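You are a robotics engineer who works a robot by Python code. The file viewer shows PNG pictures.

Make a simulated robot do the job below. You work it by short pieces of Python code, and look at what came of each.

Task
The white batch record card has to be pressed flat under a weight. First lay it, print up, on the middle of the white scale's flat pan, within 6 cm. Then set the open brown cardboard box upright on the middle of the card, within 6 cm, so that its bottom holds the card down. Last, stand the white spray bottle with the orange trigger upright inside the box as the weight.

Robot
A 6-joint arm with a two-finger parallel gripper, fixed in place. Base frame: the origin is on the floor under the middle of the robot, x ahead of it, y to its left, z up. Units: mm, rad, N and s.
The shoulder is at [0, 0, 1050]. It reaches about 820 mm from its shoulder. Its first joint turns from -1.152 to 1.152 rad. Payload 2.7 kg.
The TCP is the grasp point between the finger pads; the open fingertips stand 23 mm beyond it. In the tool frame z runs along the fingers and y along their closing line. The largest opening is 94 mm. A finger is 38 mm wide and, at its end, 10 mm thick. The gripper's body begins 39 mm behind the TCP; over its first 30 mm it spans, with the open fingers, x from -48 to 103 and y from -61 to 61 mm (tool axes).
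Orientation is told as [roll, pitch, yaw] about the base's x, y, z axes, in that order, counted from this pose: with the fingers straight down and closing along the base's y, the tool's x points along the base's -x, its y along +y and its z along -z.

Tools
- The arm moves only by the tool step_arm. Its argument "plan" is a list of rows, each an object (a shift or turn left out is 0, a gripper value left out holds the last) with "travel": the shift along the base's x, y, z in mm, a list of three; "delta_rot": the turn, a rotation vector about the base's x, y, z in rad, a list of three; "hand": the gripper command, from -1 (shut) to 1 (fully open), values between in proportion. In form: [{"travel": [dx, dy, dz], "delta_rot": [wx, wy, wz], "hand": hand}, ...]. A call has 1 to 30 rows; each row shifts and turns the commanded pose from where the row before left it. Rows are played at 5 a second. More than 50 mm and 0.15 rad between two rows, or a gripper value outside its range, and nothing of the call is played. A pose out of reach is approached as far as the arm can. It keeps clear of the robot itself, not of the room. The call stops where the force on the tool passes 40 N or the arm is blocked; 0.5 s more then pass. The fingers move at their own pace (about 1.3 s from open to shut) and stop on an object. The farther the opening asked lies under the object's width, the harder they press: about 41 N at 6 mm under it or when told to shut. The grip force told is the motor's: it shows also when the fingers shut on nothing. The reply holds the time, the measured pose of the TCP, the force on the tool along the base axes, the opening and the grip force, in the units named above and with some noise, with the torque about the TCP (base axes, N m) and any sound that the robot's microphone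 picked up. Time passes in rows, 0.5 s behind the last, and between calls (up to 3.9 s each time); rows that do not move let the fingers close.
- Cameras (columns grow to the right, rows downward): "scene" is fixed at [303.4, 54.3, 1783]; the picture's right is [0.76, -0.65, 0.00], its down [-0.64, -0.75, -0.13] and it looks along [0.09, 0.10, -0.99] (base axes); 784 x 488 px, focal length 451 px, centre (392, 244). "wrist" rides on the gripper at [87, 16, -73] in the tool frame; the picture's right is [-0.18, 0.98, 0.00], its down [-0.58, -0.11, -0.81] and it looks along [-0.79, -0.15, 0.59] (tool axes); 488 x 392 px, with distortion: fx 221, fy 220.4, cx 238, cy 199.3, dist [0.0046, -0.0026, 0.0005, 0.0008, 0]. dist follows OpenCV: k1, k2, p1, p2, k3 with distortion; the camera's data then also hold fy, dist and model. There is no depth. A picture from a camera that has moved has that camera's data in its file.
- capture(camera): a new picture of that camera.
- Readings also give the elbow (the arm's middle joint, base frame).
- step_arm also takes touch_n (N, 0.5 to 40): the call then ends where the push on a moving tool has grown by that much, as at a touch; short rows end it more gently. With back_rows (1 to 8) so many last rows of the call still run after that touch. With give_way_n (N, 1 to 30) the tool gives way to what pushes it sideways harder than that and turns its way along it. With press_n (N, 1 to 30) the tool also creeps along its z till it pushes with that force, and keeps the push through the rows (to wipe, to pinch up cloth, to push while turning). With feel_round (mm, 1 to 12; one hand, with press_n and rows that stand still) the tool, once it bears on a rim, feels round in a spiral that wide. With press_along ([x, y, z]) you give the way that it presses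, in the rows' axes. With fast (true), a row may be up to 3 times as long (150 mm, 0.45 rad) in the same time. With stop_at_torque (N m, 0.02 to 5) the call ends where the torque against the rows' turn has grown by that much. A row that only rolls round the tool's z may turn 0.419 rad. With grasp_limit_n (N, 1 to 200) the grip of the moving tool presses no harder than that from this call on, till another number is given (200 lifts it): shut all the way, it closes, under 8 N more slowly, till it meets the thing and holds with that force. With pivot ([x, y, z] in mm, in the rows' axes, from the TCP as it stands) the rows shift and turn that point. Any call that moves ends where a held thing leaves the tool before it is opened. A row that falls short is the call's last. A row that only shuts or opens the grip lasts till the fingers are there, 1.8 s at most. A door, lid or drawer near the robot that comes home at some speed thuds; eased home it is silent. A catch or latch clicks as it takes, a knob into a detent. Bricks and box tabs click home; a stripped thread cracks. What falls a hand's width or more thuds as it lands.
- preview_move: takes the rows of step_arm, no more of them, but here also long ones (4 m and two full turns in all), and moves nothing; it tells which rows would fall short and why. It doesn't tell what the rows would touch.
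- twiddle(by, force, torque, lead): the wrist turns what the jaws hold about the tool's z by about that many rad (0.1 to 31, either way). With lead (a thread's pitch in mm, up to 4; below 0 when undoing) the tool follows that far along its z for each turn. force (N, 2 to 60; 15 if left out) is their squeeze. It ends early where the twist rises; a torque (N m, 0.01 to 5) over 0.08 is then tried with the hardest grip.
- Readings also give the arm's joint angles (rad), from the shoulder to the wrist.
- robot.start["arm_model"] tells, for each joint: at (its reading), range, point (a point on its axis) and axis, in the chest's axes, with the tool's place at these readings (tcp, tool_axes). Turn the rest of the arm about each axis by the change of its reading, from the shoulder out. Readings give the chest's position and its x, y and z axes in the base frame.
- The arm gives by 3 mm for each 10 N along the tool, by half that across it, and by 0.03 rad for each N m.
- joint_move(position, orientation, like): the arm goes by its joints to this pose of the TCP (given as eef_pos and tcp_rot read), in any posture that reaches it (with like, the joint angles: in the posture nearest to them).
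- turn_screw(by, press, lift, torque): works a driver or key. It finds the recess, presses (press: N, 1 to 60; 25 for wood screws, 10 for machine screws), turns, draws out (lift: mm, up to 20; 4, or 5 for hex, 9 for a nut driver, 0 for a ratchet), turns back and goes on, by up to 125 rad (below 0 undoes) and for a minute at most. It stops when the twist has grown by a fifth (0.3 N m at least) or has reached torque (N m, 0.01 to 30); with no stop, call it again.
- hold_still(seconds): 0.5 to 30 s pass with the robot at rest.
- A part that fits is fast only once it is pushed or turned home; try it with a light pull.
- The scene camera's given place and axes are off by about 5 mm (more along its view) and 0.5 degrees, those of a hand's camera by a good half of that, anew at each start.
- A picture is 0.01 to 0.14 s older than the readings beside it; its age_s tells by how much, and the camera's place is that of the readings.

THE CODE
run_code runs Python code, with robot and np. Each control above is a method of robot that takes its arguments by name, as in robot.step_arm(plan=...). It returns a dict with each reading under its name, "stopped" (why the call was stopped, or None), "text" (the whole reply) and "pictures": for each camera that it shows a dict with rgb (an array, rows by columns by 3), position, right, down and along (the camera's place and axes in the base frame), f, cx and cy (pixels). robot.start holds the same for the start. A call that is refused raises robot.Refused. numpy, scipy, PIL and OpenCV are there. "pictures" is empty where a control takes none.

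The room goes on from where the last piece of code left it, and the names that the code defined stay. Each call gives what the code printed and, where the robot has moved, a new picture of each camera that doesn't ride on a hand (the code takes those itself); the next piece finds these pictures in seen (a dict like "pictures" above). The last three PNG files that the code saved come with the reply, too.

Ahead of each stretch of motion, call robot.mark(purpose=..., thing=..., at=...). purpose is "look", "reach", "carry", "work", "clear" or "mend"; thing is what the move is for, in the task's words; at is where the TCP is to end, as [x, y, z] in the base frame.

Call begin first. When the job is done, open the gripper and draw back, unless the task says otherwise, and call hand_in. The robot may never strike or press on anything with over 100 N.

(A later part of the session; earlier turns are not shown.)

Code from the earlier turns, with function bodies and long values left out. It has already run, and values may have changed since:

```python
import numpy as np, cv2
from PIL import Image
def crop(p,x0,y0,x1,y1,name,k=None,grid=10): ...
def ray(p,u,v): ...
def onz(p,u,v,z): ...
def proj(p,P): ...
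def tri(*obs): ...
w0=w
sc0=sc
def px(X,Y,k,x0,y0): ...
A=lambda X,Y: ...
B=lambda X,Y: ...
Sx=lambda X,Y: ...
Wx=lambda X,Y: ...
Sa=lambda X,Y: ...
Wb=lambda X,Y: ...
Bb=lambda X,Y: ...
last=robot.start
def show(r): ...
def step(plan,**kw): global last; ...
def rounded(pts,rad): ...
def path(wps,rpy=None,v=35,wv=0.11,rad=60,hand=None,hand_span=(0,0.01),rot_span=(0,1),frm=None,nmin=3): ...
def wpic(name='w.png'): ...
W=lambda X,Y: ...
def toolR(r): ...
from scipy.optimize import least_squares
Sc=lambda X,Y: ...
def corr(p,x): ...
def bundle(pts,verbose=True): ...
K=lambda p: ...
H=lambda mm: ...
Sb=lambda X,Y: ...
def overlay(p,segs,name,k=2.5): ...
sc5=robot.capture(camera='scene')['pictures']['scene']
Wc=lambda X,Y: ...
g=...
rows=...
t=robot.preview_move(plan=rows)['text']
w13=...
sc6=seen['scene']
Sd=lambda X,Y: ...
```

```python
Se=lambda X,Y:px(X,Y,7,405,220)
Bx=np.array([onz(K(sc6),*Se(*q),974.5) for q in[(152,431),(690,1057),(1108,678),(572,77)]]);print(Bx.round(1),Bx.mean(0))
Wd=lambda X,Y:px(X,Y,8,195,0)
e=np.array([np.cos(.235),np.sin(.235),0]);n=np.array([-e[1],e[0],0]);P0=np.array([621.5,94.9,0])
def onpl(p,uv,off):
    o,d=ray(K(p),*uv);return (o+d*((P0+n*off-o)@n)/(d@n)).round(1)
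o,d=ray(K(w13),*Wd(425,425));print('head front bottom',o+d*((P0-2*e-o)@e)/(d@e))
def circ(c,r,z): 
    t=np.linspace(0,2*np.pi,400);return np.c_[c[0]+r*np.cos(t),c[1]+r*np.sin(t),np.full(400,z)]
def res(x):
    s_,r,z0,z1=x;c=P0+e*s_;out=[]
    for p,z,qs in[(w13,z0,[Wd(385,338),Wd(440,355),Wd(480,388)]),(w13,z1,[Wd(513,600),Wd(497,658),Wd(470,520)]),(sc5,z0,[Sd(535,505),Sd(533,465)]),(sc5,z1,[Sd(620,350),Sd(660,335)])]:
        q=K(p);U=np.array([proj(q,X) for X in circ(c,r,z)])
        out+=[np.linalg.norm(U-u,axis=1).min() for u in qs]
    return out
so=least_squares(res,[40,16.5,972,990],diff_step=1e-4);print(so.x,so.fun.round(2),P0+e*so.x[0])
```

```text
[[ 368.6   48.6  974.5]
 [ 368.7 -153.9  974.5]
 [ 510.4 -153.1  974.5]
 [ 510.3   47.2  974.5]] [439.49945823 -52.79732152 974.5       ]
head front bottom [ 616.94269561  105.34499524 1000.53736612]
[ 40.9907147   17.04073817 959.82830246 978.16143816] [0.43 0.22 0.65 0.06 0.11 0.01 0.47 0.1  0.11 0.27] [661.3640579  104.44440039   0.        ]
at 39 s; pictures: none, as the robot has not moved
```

```python
robot.mark(purpose='reach',thing='white spray bottle with the orange trigger',at=[661.5,104.4,1009])
step(path([[648,101.2,1042],[661.5,104.4,1009]],rpy=[0,-0.4,0.238],v=24,rad=30,hand=H(46),hand_span=(0.1,0.8)))
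w14=wpic('w1.png')
# check that the head is still where measured before closing
u=proj(K(w14),[604.4,91,1010.8]);print(u,w14['rgb'][int(round(u[1]))-6:int(round(u[1]))+7:3,int(round(u[0]))-12:int(round(u[0]))+13:6].tolist())
```

```text
{'stopped': None, 'time': 40.3, 'eef_pos': [662.1, 104.4, 1007.7], 'tcp_rot': [0.007, -0.401, 0.237], 'ft_force': [-0.3, -0.7, -0.8], 'ft_torque': [-0.01, 0.01, 0.0], 'opening': 47.3, 'finger_force': 0.1, 'joint angles': [-0.229, 0.984, 0.0, 0.791, 0.01, 0.965, -0.014]}
  > joints allow a turn about the tool's z of: [2.967, -2.967]
[195.8873817  129.42859923] [[[139, 78, 6], [122, 77, 26], [18, 16, 14], [20, 14, 8], [138, 78, 7]], [[137, 77, 5], [24, 10, 0], [17, 16, 15], [18, 17, 15], [132, 76, 12]], [[136, 76, 5], [20, 13, 9], [18, 15, 15], [18, 17, 16], [130, 75, 14]], [[136, 77, 6], [24, 12, 2], [18, 16, 15], [17, 15, 13], [134, 76, 8]], [[136, 76, 5], [98, 58, 16], [20, 15, 13], [38, 19, 0], [138, 78, 7]]]
at 40 s; pictures: scene, w1.png
```

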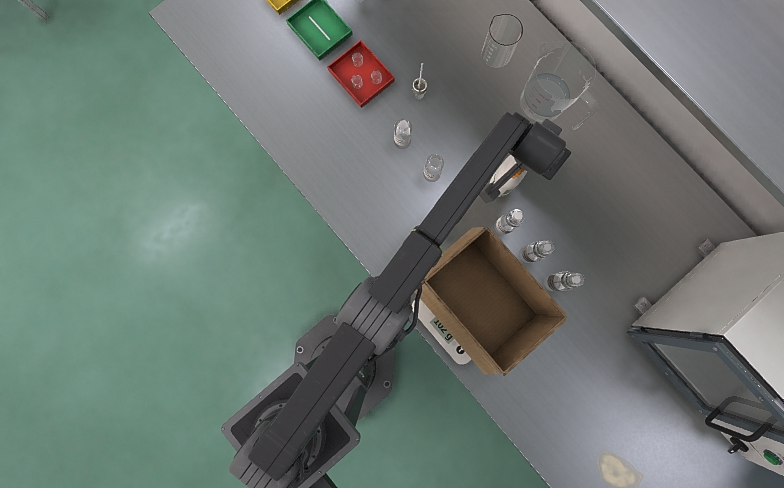

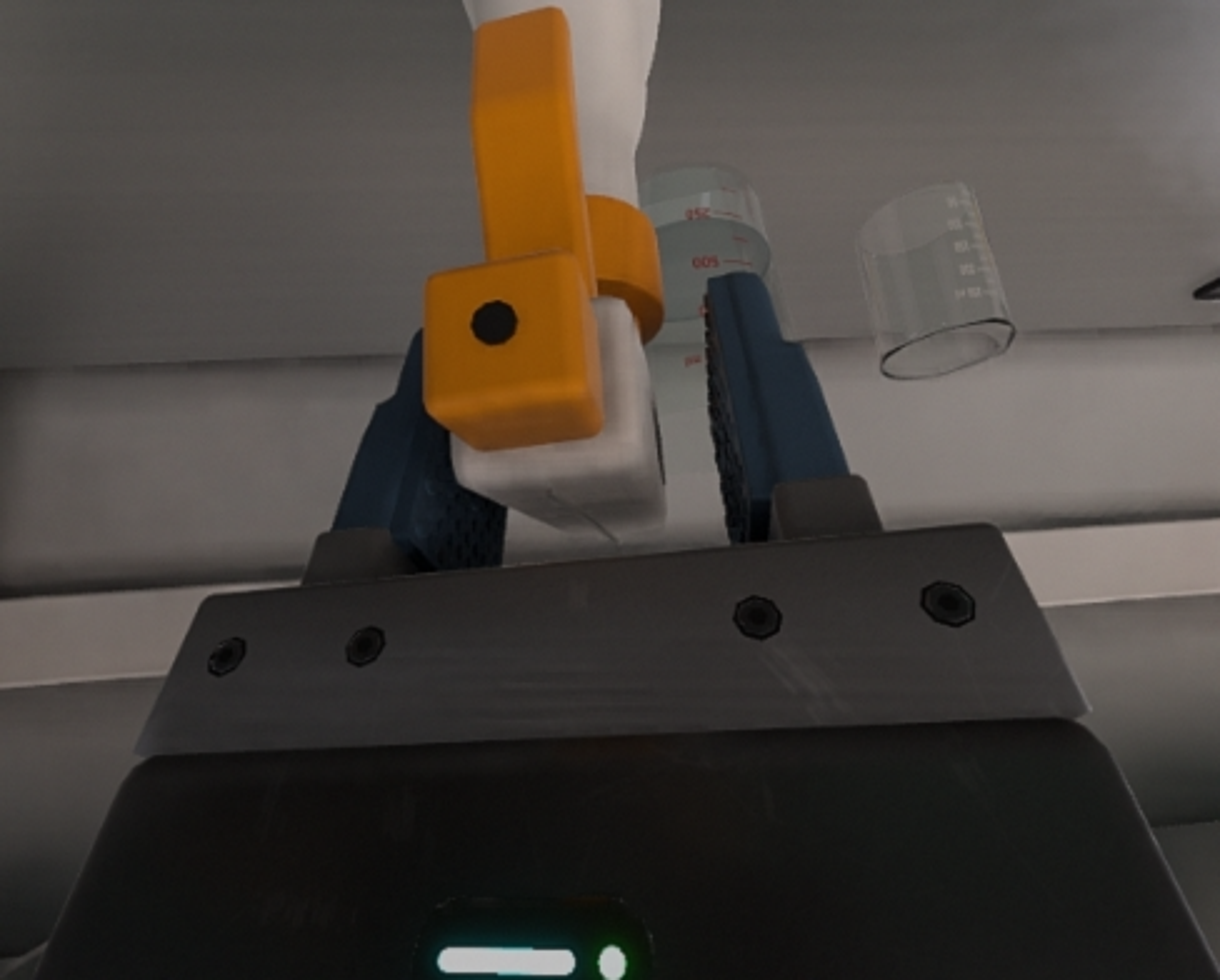

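```python
step([{'hand':-1},{}],grasp_limit_n=38)
zg=last['eef_pos'][2]; rg=list(last['tcp_rot'])
w15=wpic('w1.png')
if 17<last['opening']<30:
    robot.mark(purpose='carry',thing='white spray bottle with the orange trigger',at=[439.5,-51,1031])
    rows=path([[660,105,1050],[600,110,1170]],v=30,rad=25)
    t=robot.preview_move(plan=rows)['text'];print(t)
    if 'every row' in t:
        step(rows);w16=wpic()
```

```text
{'stopped': None, 'time': 41.5, 'eef_pos': [660.4, 105.3, 1009.6], 'tcp_rot': [0.0, -0.403, 0.239], 'ft_force': [1.4, 0.3, 2.6], 'ft_torque': [-0.04, -0.01, -0.03], 'opening': 23.7, 'finger_force': 41.3, 'joint angles': [-0.23, 0.981, 0.0, 0.792, 0.002, 0.967, -0.01]}
  > mean force: [0.13, -0.2, 0.97]
  > joints allow a turn about the tool's z of: [2.967, -2.967]
every row is in reach
{'stopped': None, 'time': 43.8, 'eef_pos': [601.3, 110.5, 1168.4], 'tcp_rot': [0.002, -0.4, 0.238], 'ft_force': [0.2, -0.3, -5.8], 'ft_torque': [0.04, 0.01, 0.01], 'opening': 23.7, 'finger_force': 40.9, 'joint angles': [-0.264, 0.686, 0.0, 0.826, -0.009, 1.23, 0.026]}
  > joints allow a turn about the tool's z of: [2.967, -2.967]
at 44 s; pictures: scene, w1.png, w.png
```

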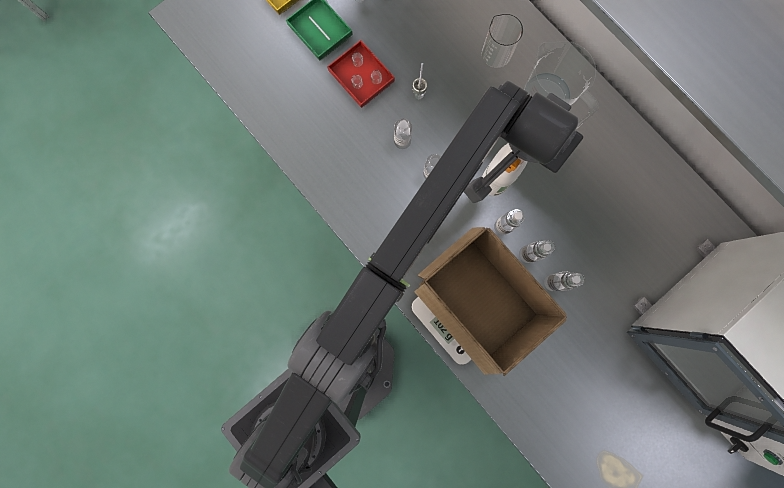

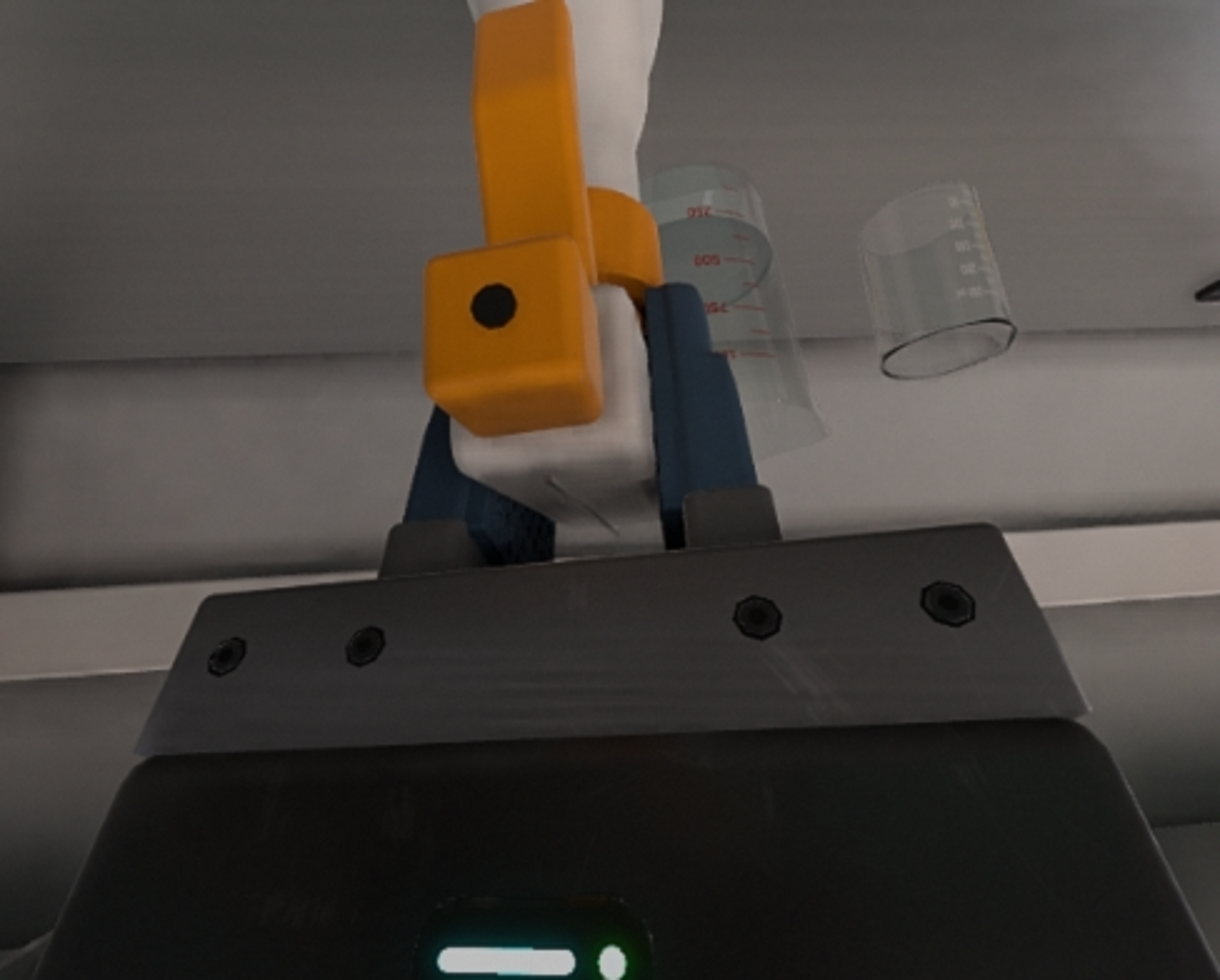

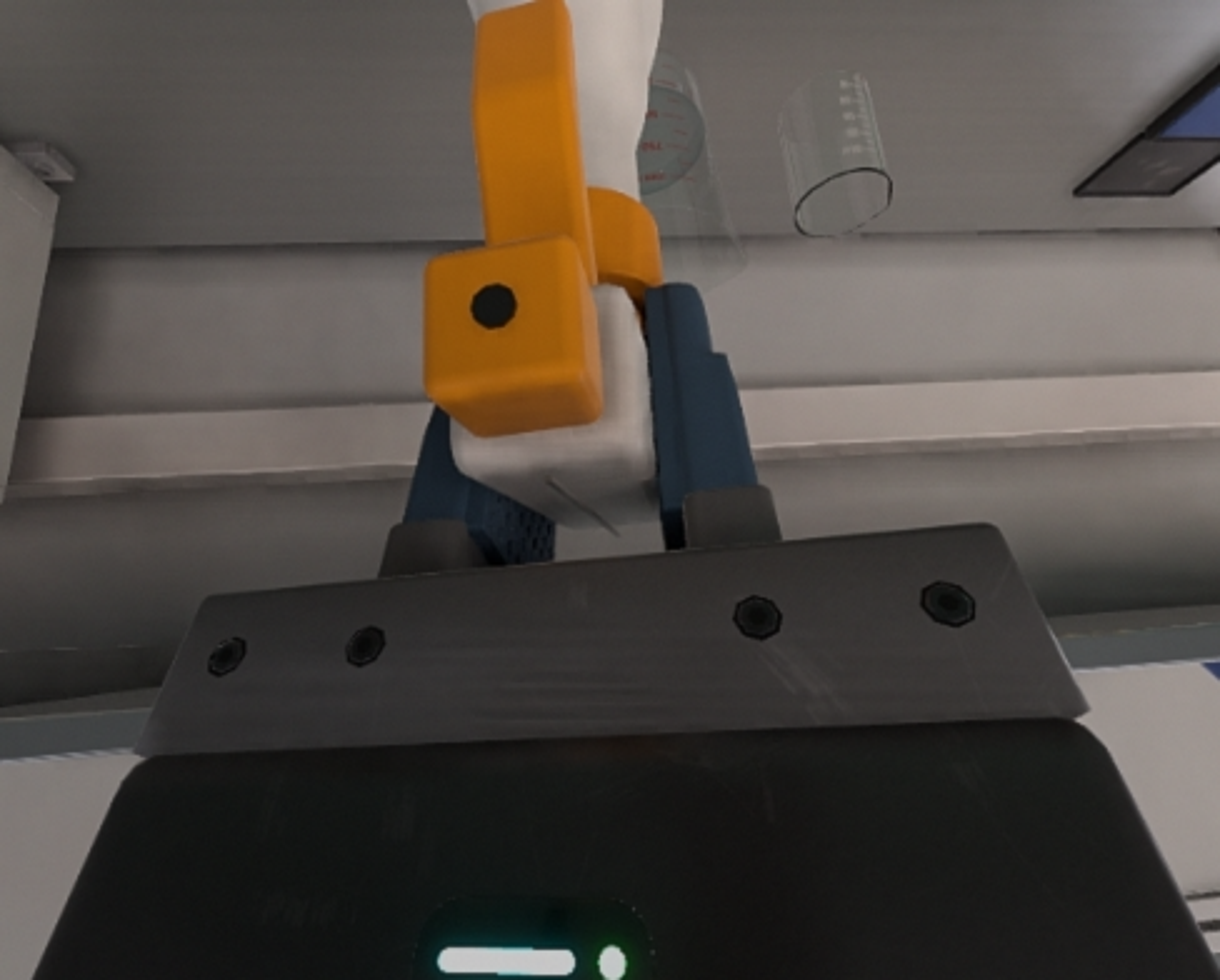

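```python
rows=path([[560,95,1222],[438.5,-51,1222],[438.5,-51,1046]],rpy=[0,-0.402,0.0],v=32,rad=35,rot_span=(0.1,0.6))
t=robot.preview_move(plan=rows)['text'];print(len(rows),t)
if 'every row' in t:
    step(rows)
    if last['stopped'] is None and last['ft_force'][2]<-3.5:
        step([{'travel':[0,0,-3]}]*2+[{'travel':[0,0,-1.5]}]*9,touch_n=5)
    w17=wpic()
```

```text
17 every row is in reach
{'stopped': None, 'time': 47.7, 'eef_pos': [437.5, -52.2, 1045.8], 'tcp_rot': [-0.001, -0.404, 0.003], 'ft_force': [0.1, -0.2, -5.2], 'ft_torque': [0.01, 0.0, 0.0], 'opening': 23.7, 'finger_force': 41.2, 'joint angles': [0.009, 0.194, 0.0, 1.967, 0.005, 0.578, -0.014]}
  > joints allow a turn about the tool's z of: [2.967, -2.967]
{'stopped': "stopped in row 8: the force on the tool changed by as much as was asked; the commanded pose now lies on the row's line, as far along as the tool got", 'time': 49.7, 'eef_pos': [438.6, -51.3, 1036.0], 'tcp_rot': [-0.003, -0.406, 0.004], 'ft_force': [0.6, -0.4, -3.1], 'ft_torque': [-0.05, 0.02, -0.01], 'opening': 23.7, 'finger_force': 41.6, 'joint angles': [0.005, 0.209, 0.0, 1.981, 0.002, 0.546, -0.009]}
  > joints allow a turn about the tool's z of: [2.967, -2.967]
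  > stopped in row 8: the force on the tool changed by as much as was asked; the commanded pose now lies on the row's line, as far along as the tool got
at 50 s; pictures: scene, w.png
```

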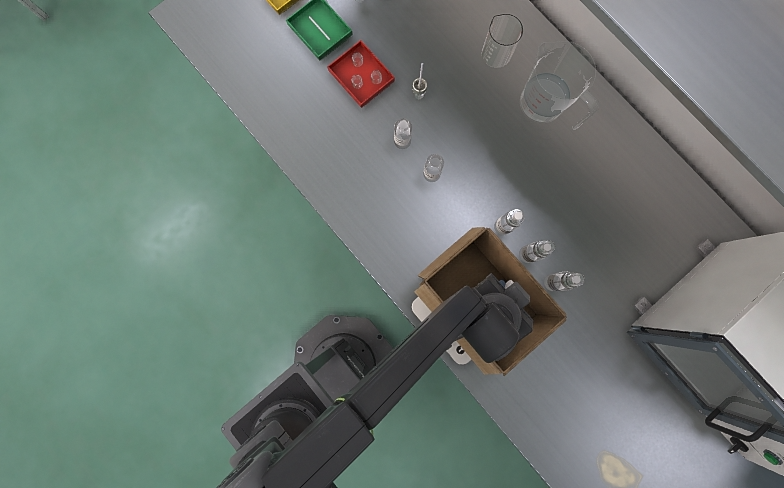

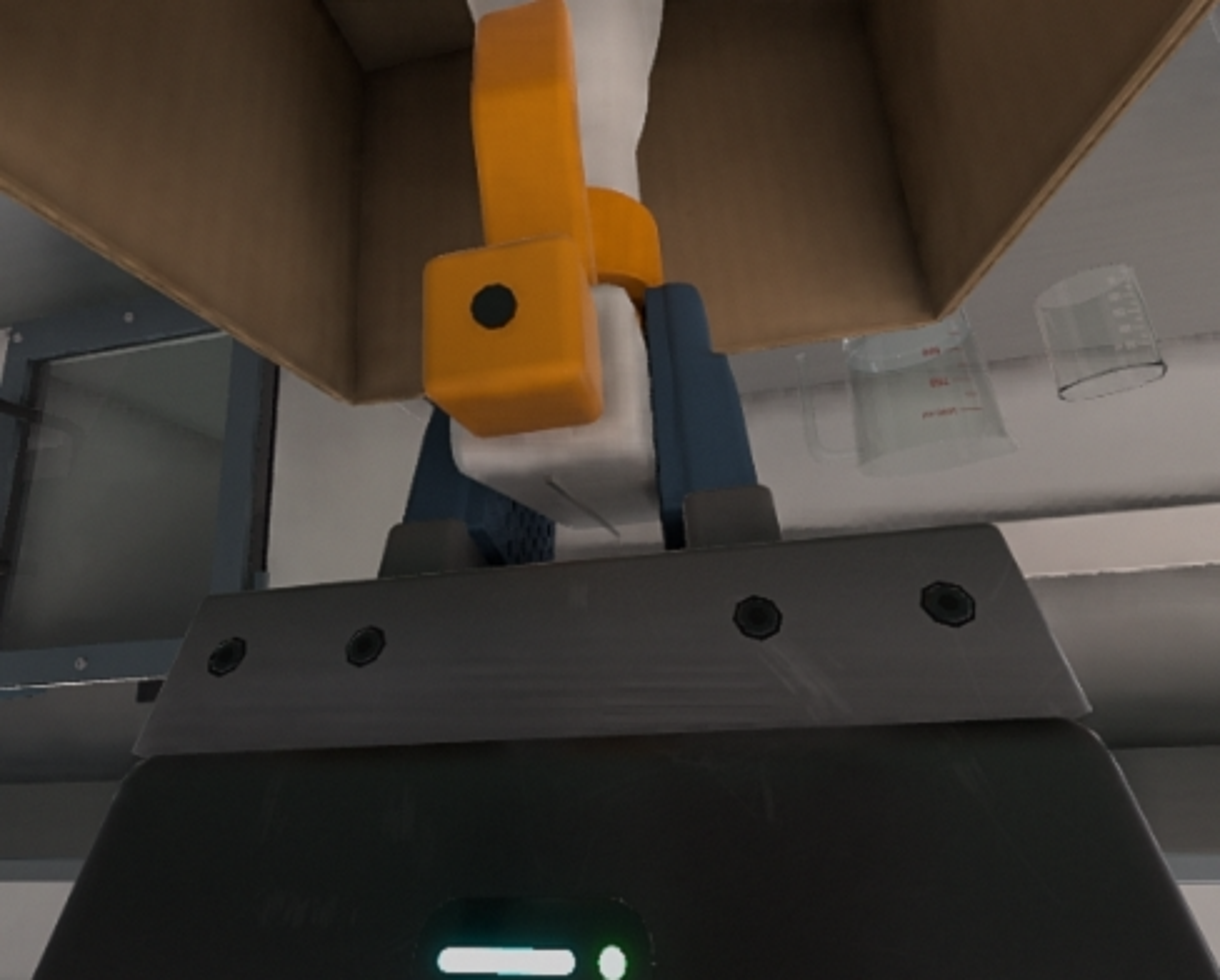

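```python
robot.mark(purpose='clear',thing='white spray bottle with the orange trigger',at=[380,110,1160])
step([{'travel':[0,0,-0.8]},{'hand':H(62)}])
if last['opening']>55:
    step(path([[415,-51,1135],[380,110,1160]],rpy=[0,-0.3,0.25],v=38,rad=40,hand=1,hand_span=(0,0.4)))
w18=wpic()
sc7=robot.capture(camera='scene')['pictures']['scene']
crop(sc7,405,220,575,385,'a.png')
Image.fromarray(np.vstack([sc0['rgb'],sc7['rgb']])).save('d.png')
```

```text
{'stopped': None, 'time': 51.0, 'eef_pos': [438.6, -50.4, 1035.4], 'tcp_rot': [-0.004, -0.404, -0.001], 'ft_force': [0.4, -0.4, 0.7], 'ft_torque': [0.0, -0.01, 0.02], 'opening': 61.9, 'finger_force': 0.0, 'joint angles': [0.005, 0.213, 0.0, 1.983, -0.003, 0.543, 0.0]}
  > joints allow a turn about the tool's z of: [2.967, -2.967]
{'stopped': None, 'time': 53.4, 'eef_pos': [380.4, 109.5, 1159.3], 'tcp_rot': [-0.001, -0.296, 0.248], 'ft_force': [0.7, 0.6, 0.1], 'ft_torque': [0.0, -0.03, 0.0], 'opening': 94.0, 'finger_force': 0.1, 'joint angles': [-0.428, -0.017, 0.0, 1.829, -0.061, 1.037, 0.204]}
  > joints allow a turn about the tool's z of: [2.793, -3.142]
a.png k 7 origin 405 220
at 53 s; pictures: scene, w.png, a.png, d.png
```

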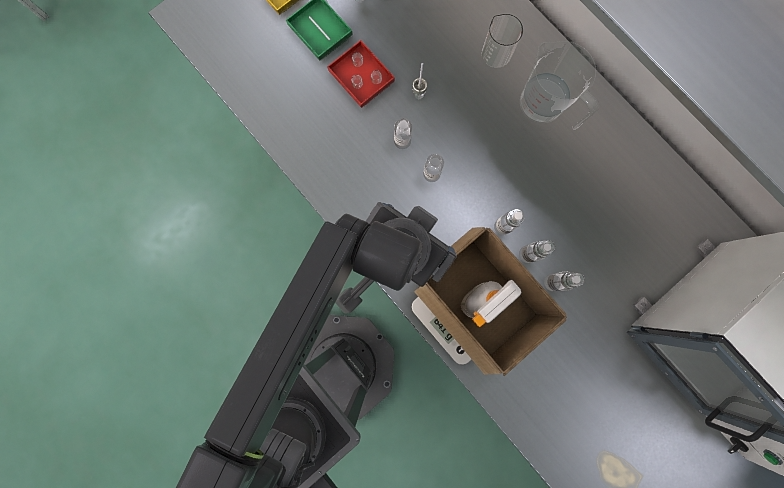

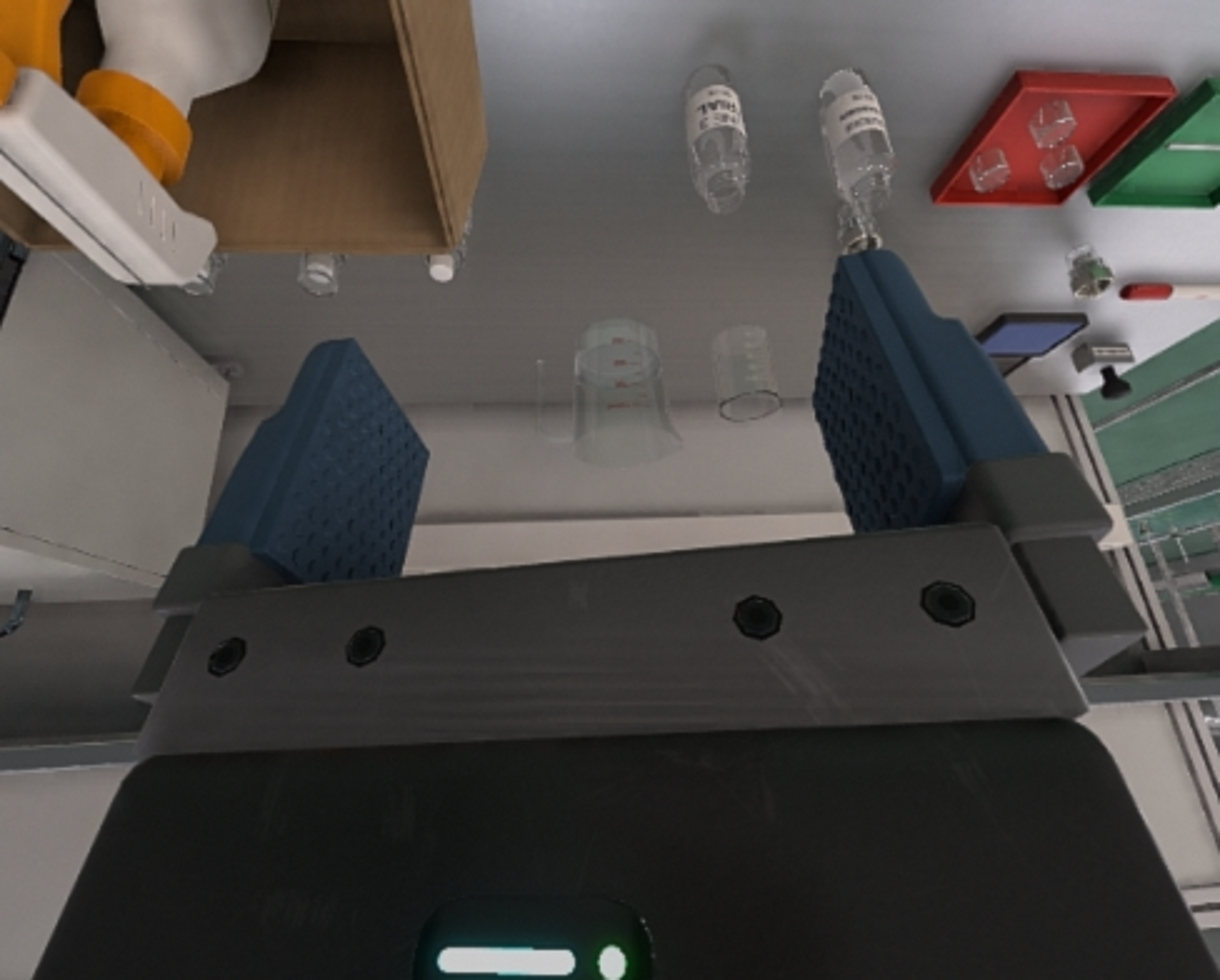

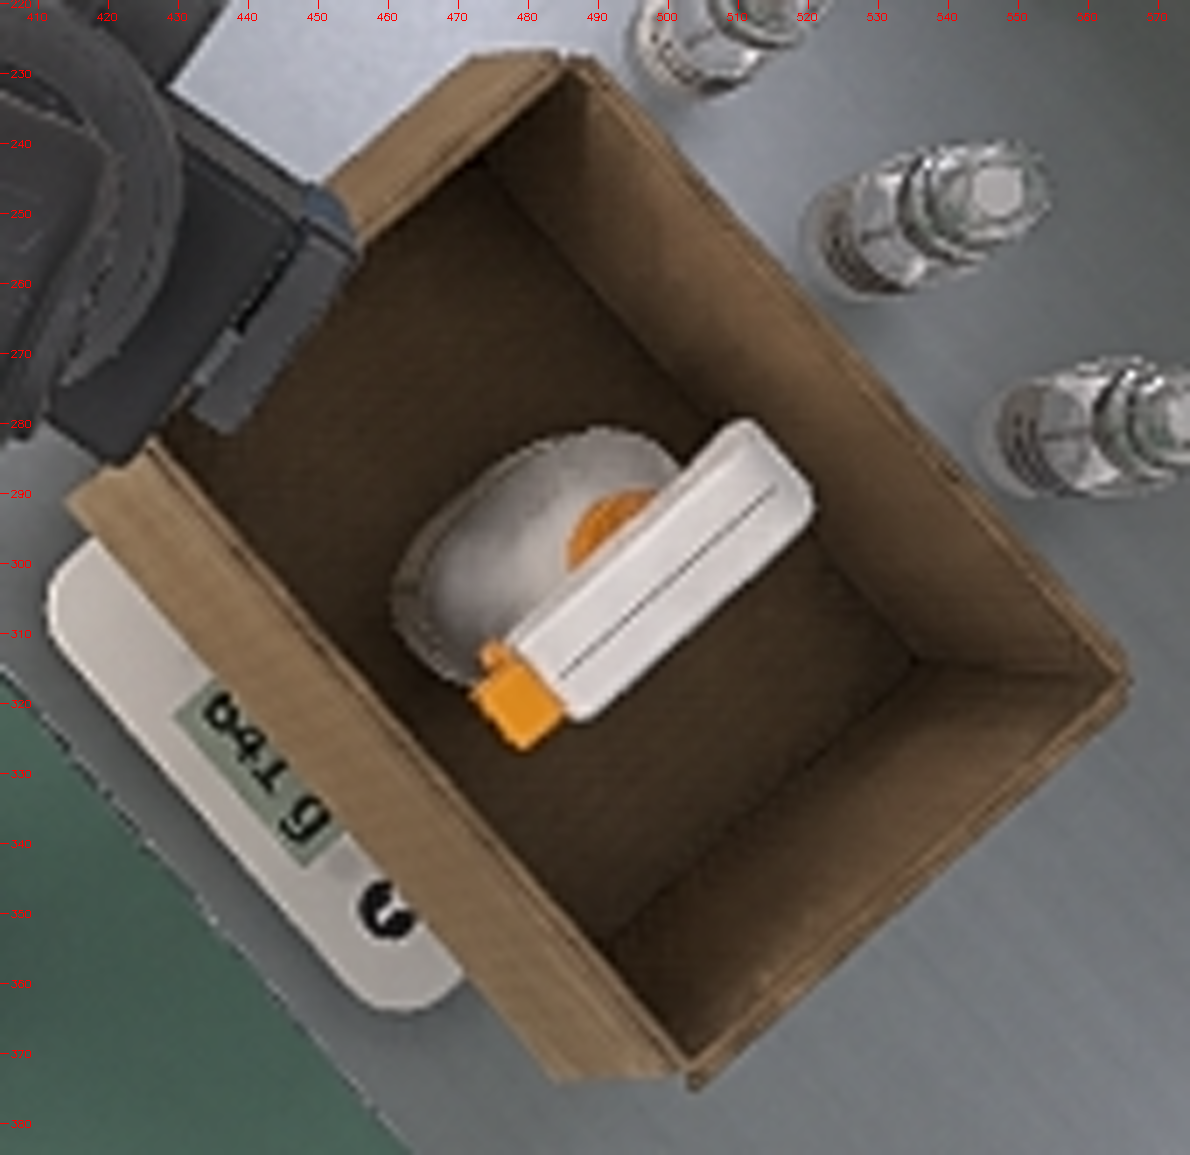

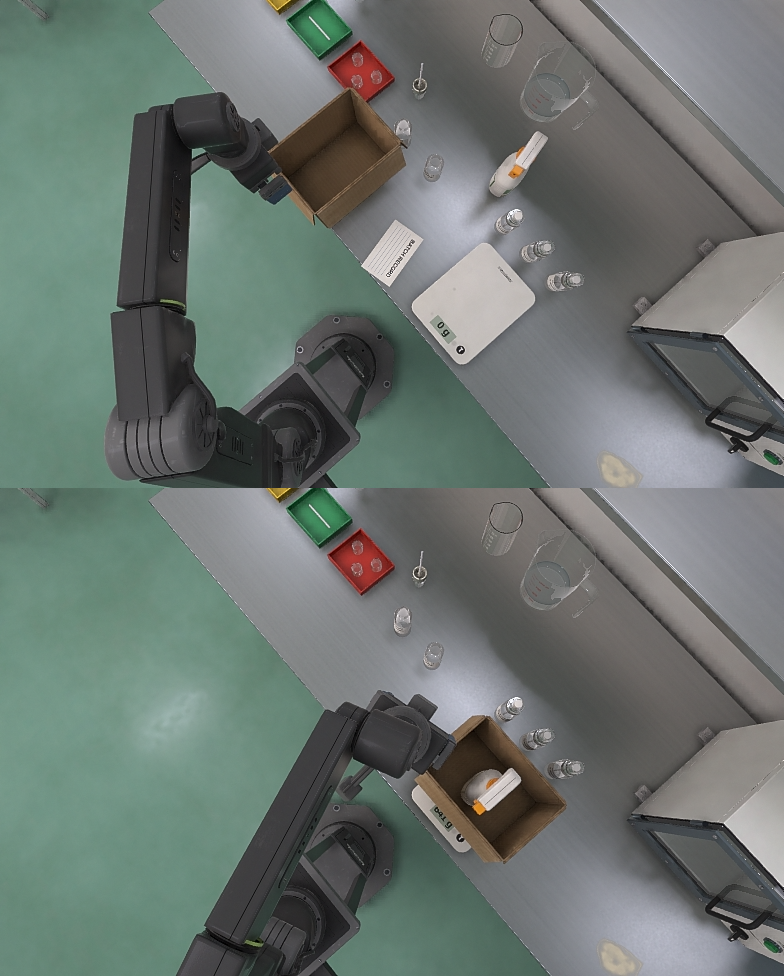

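Request:
hand_in()

```text
Handed in.
```

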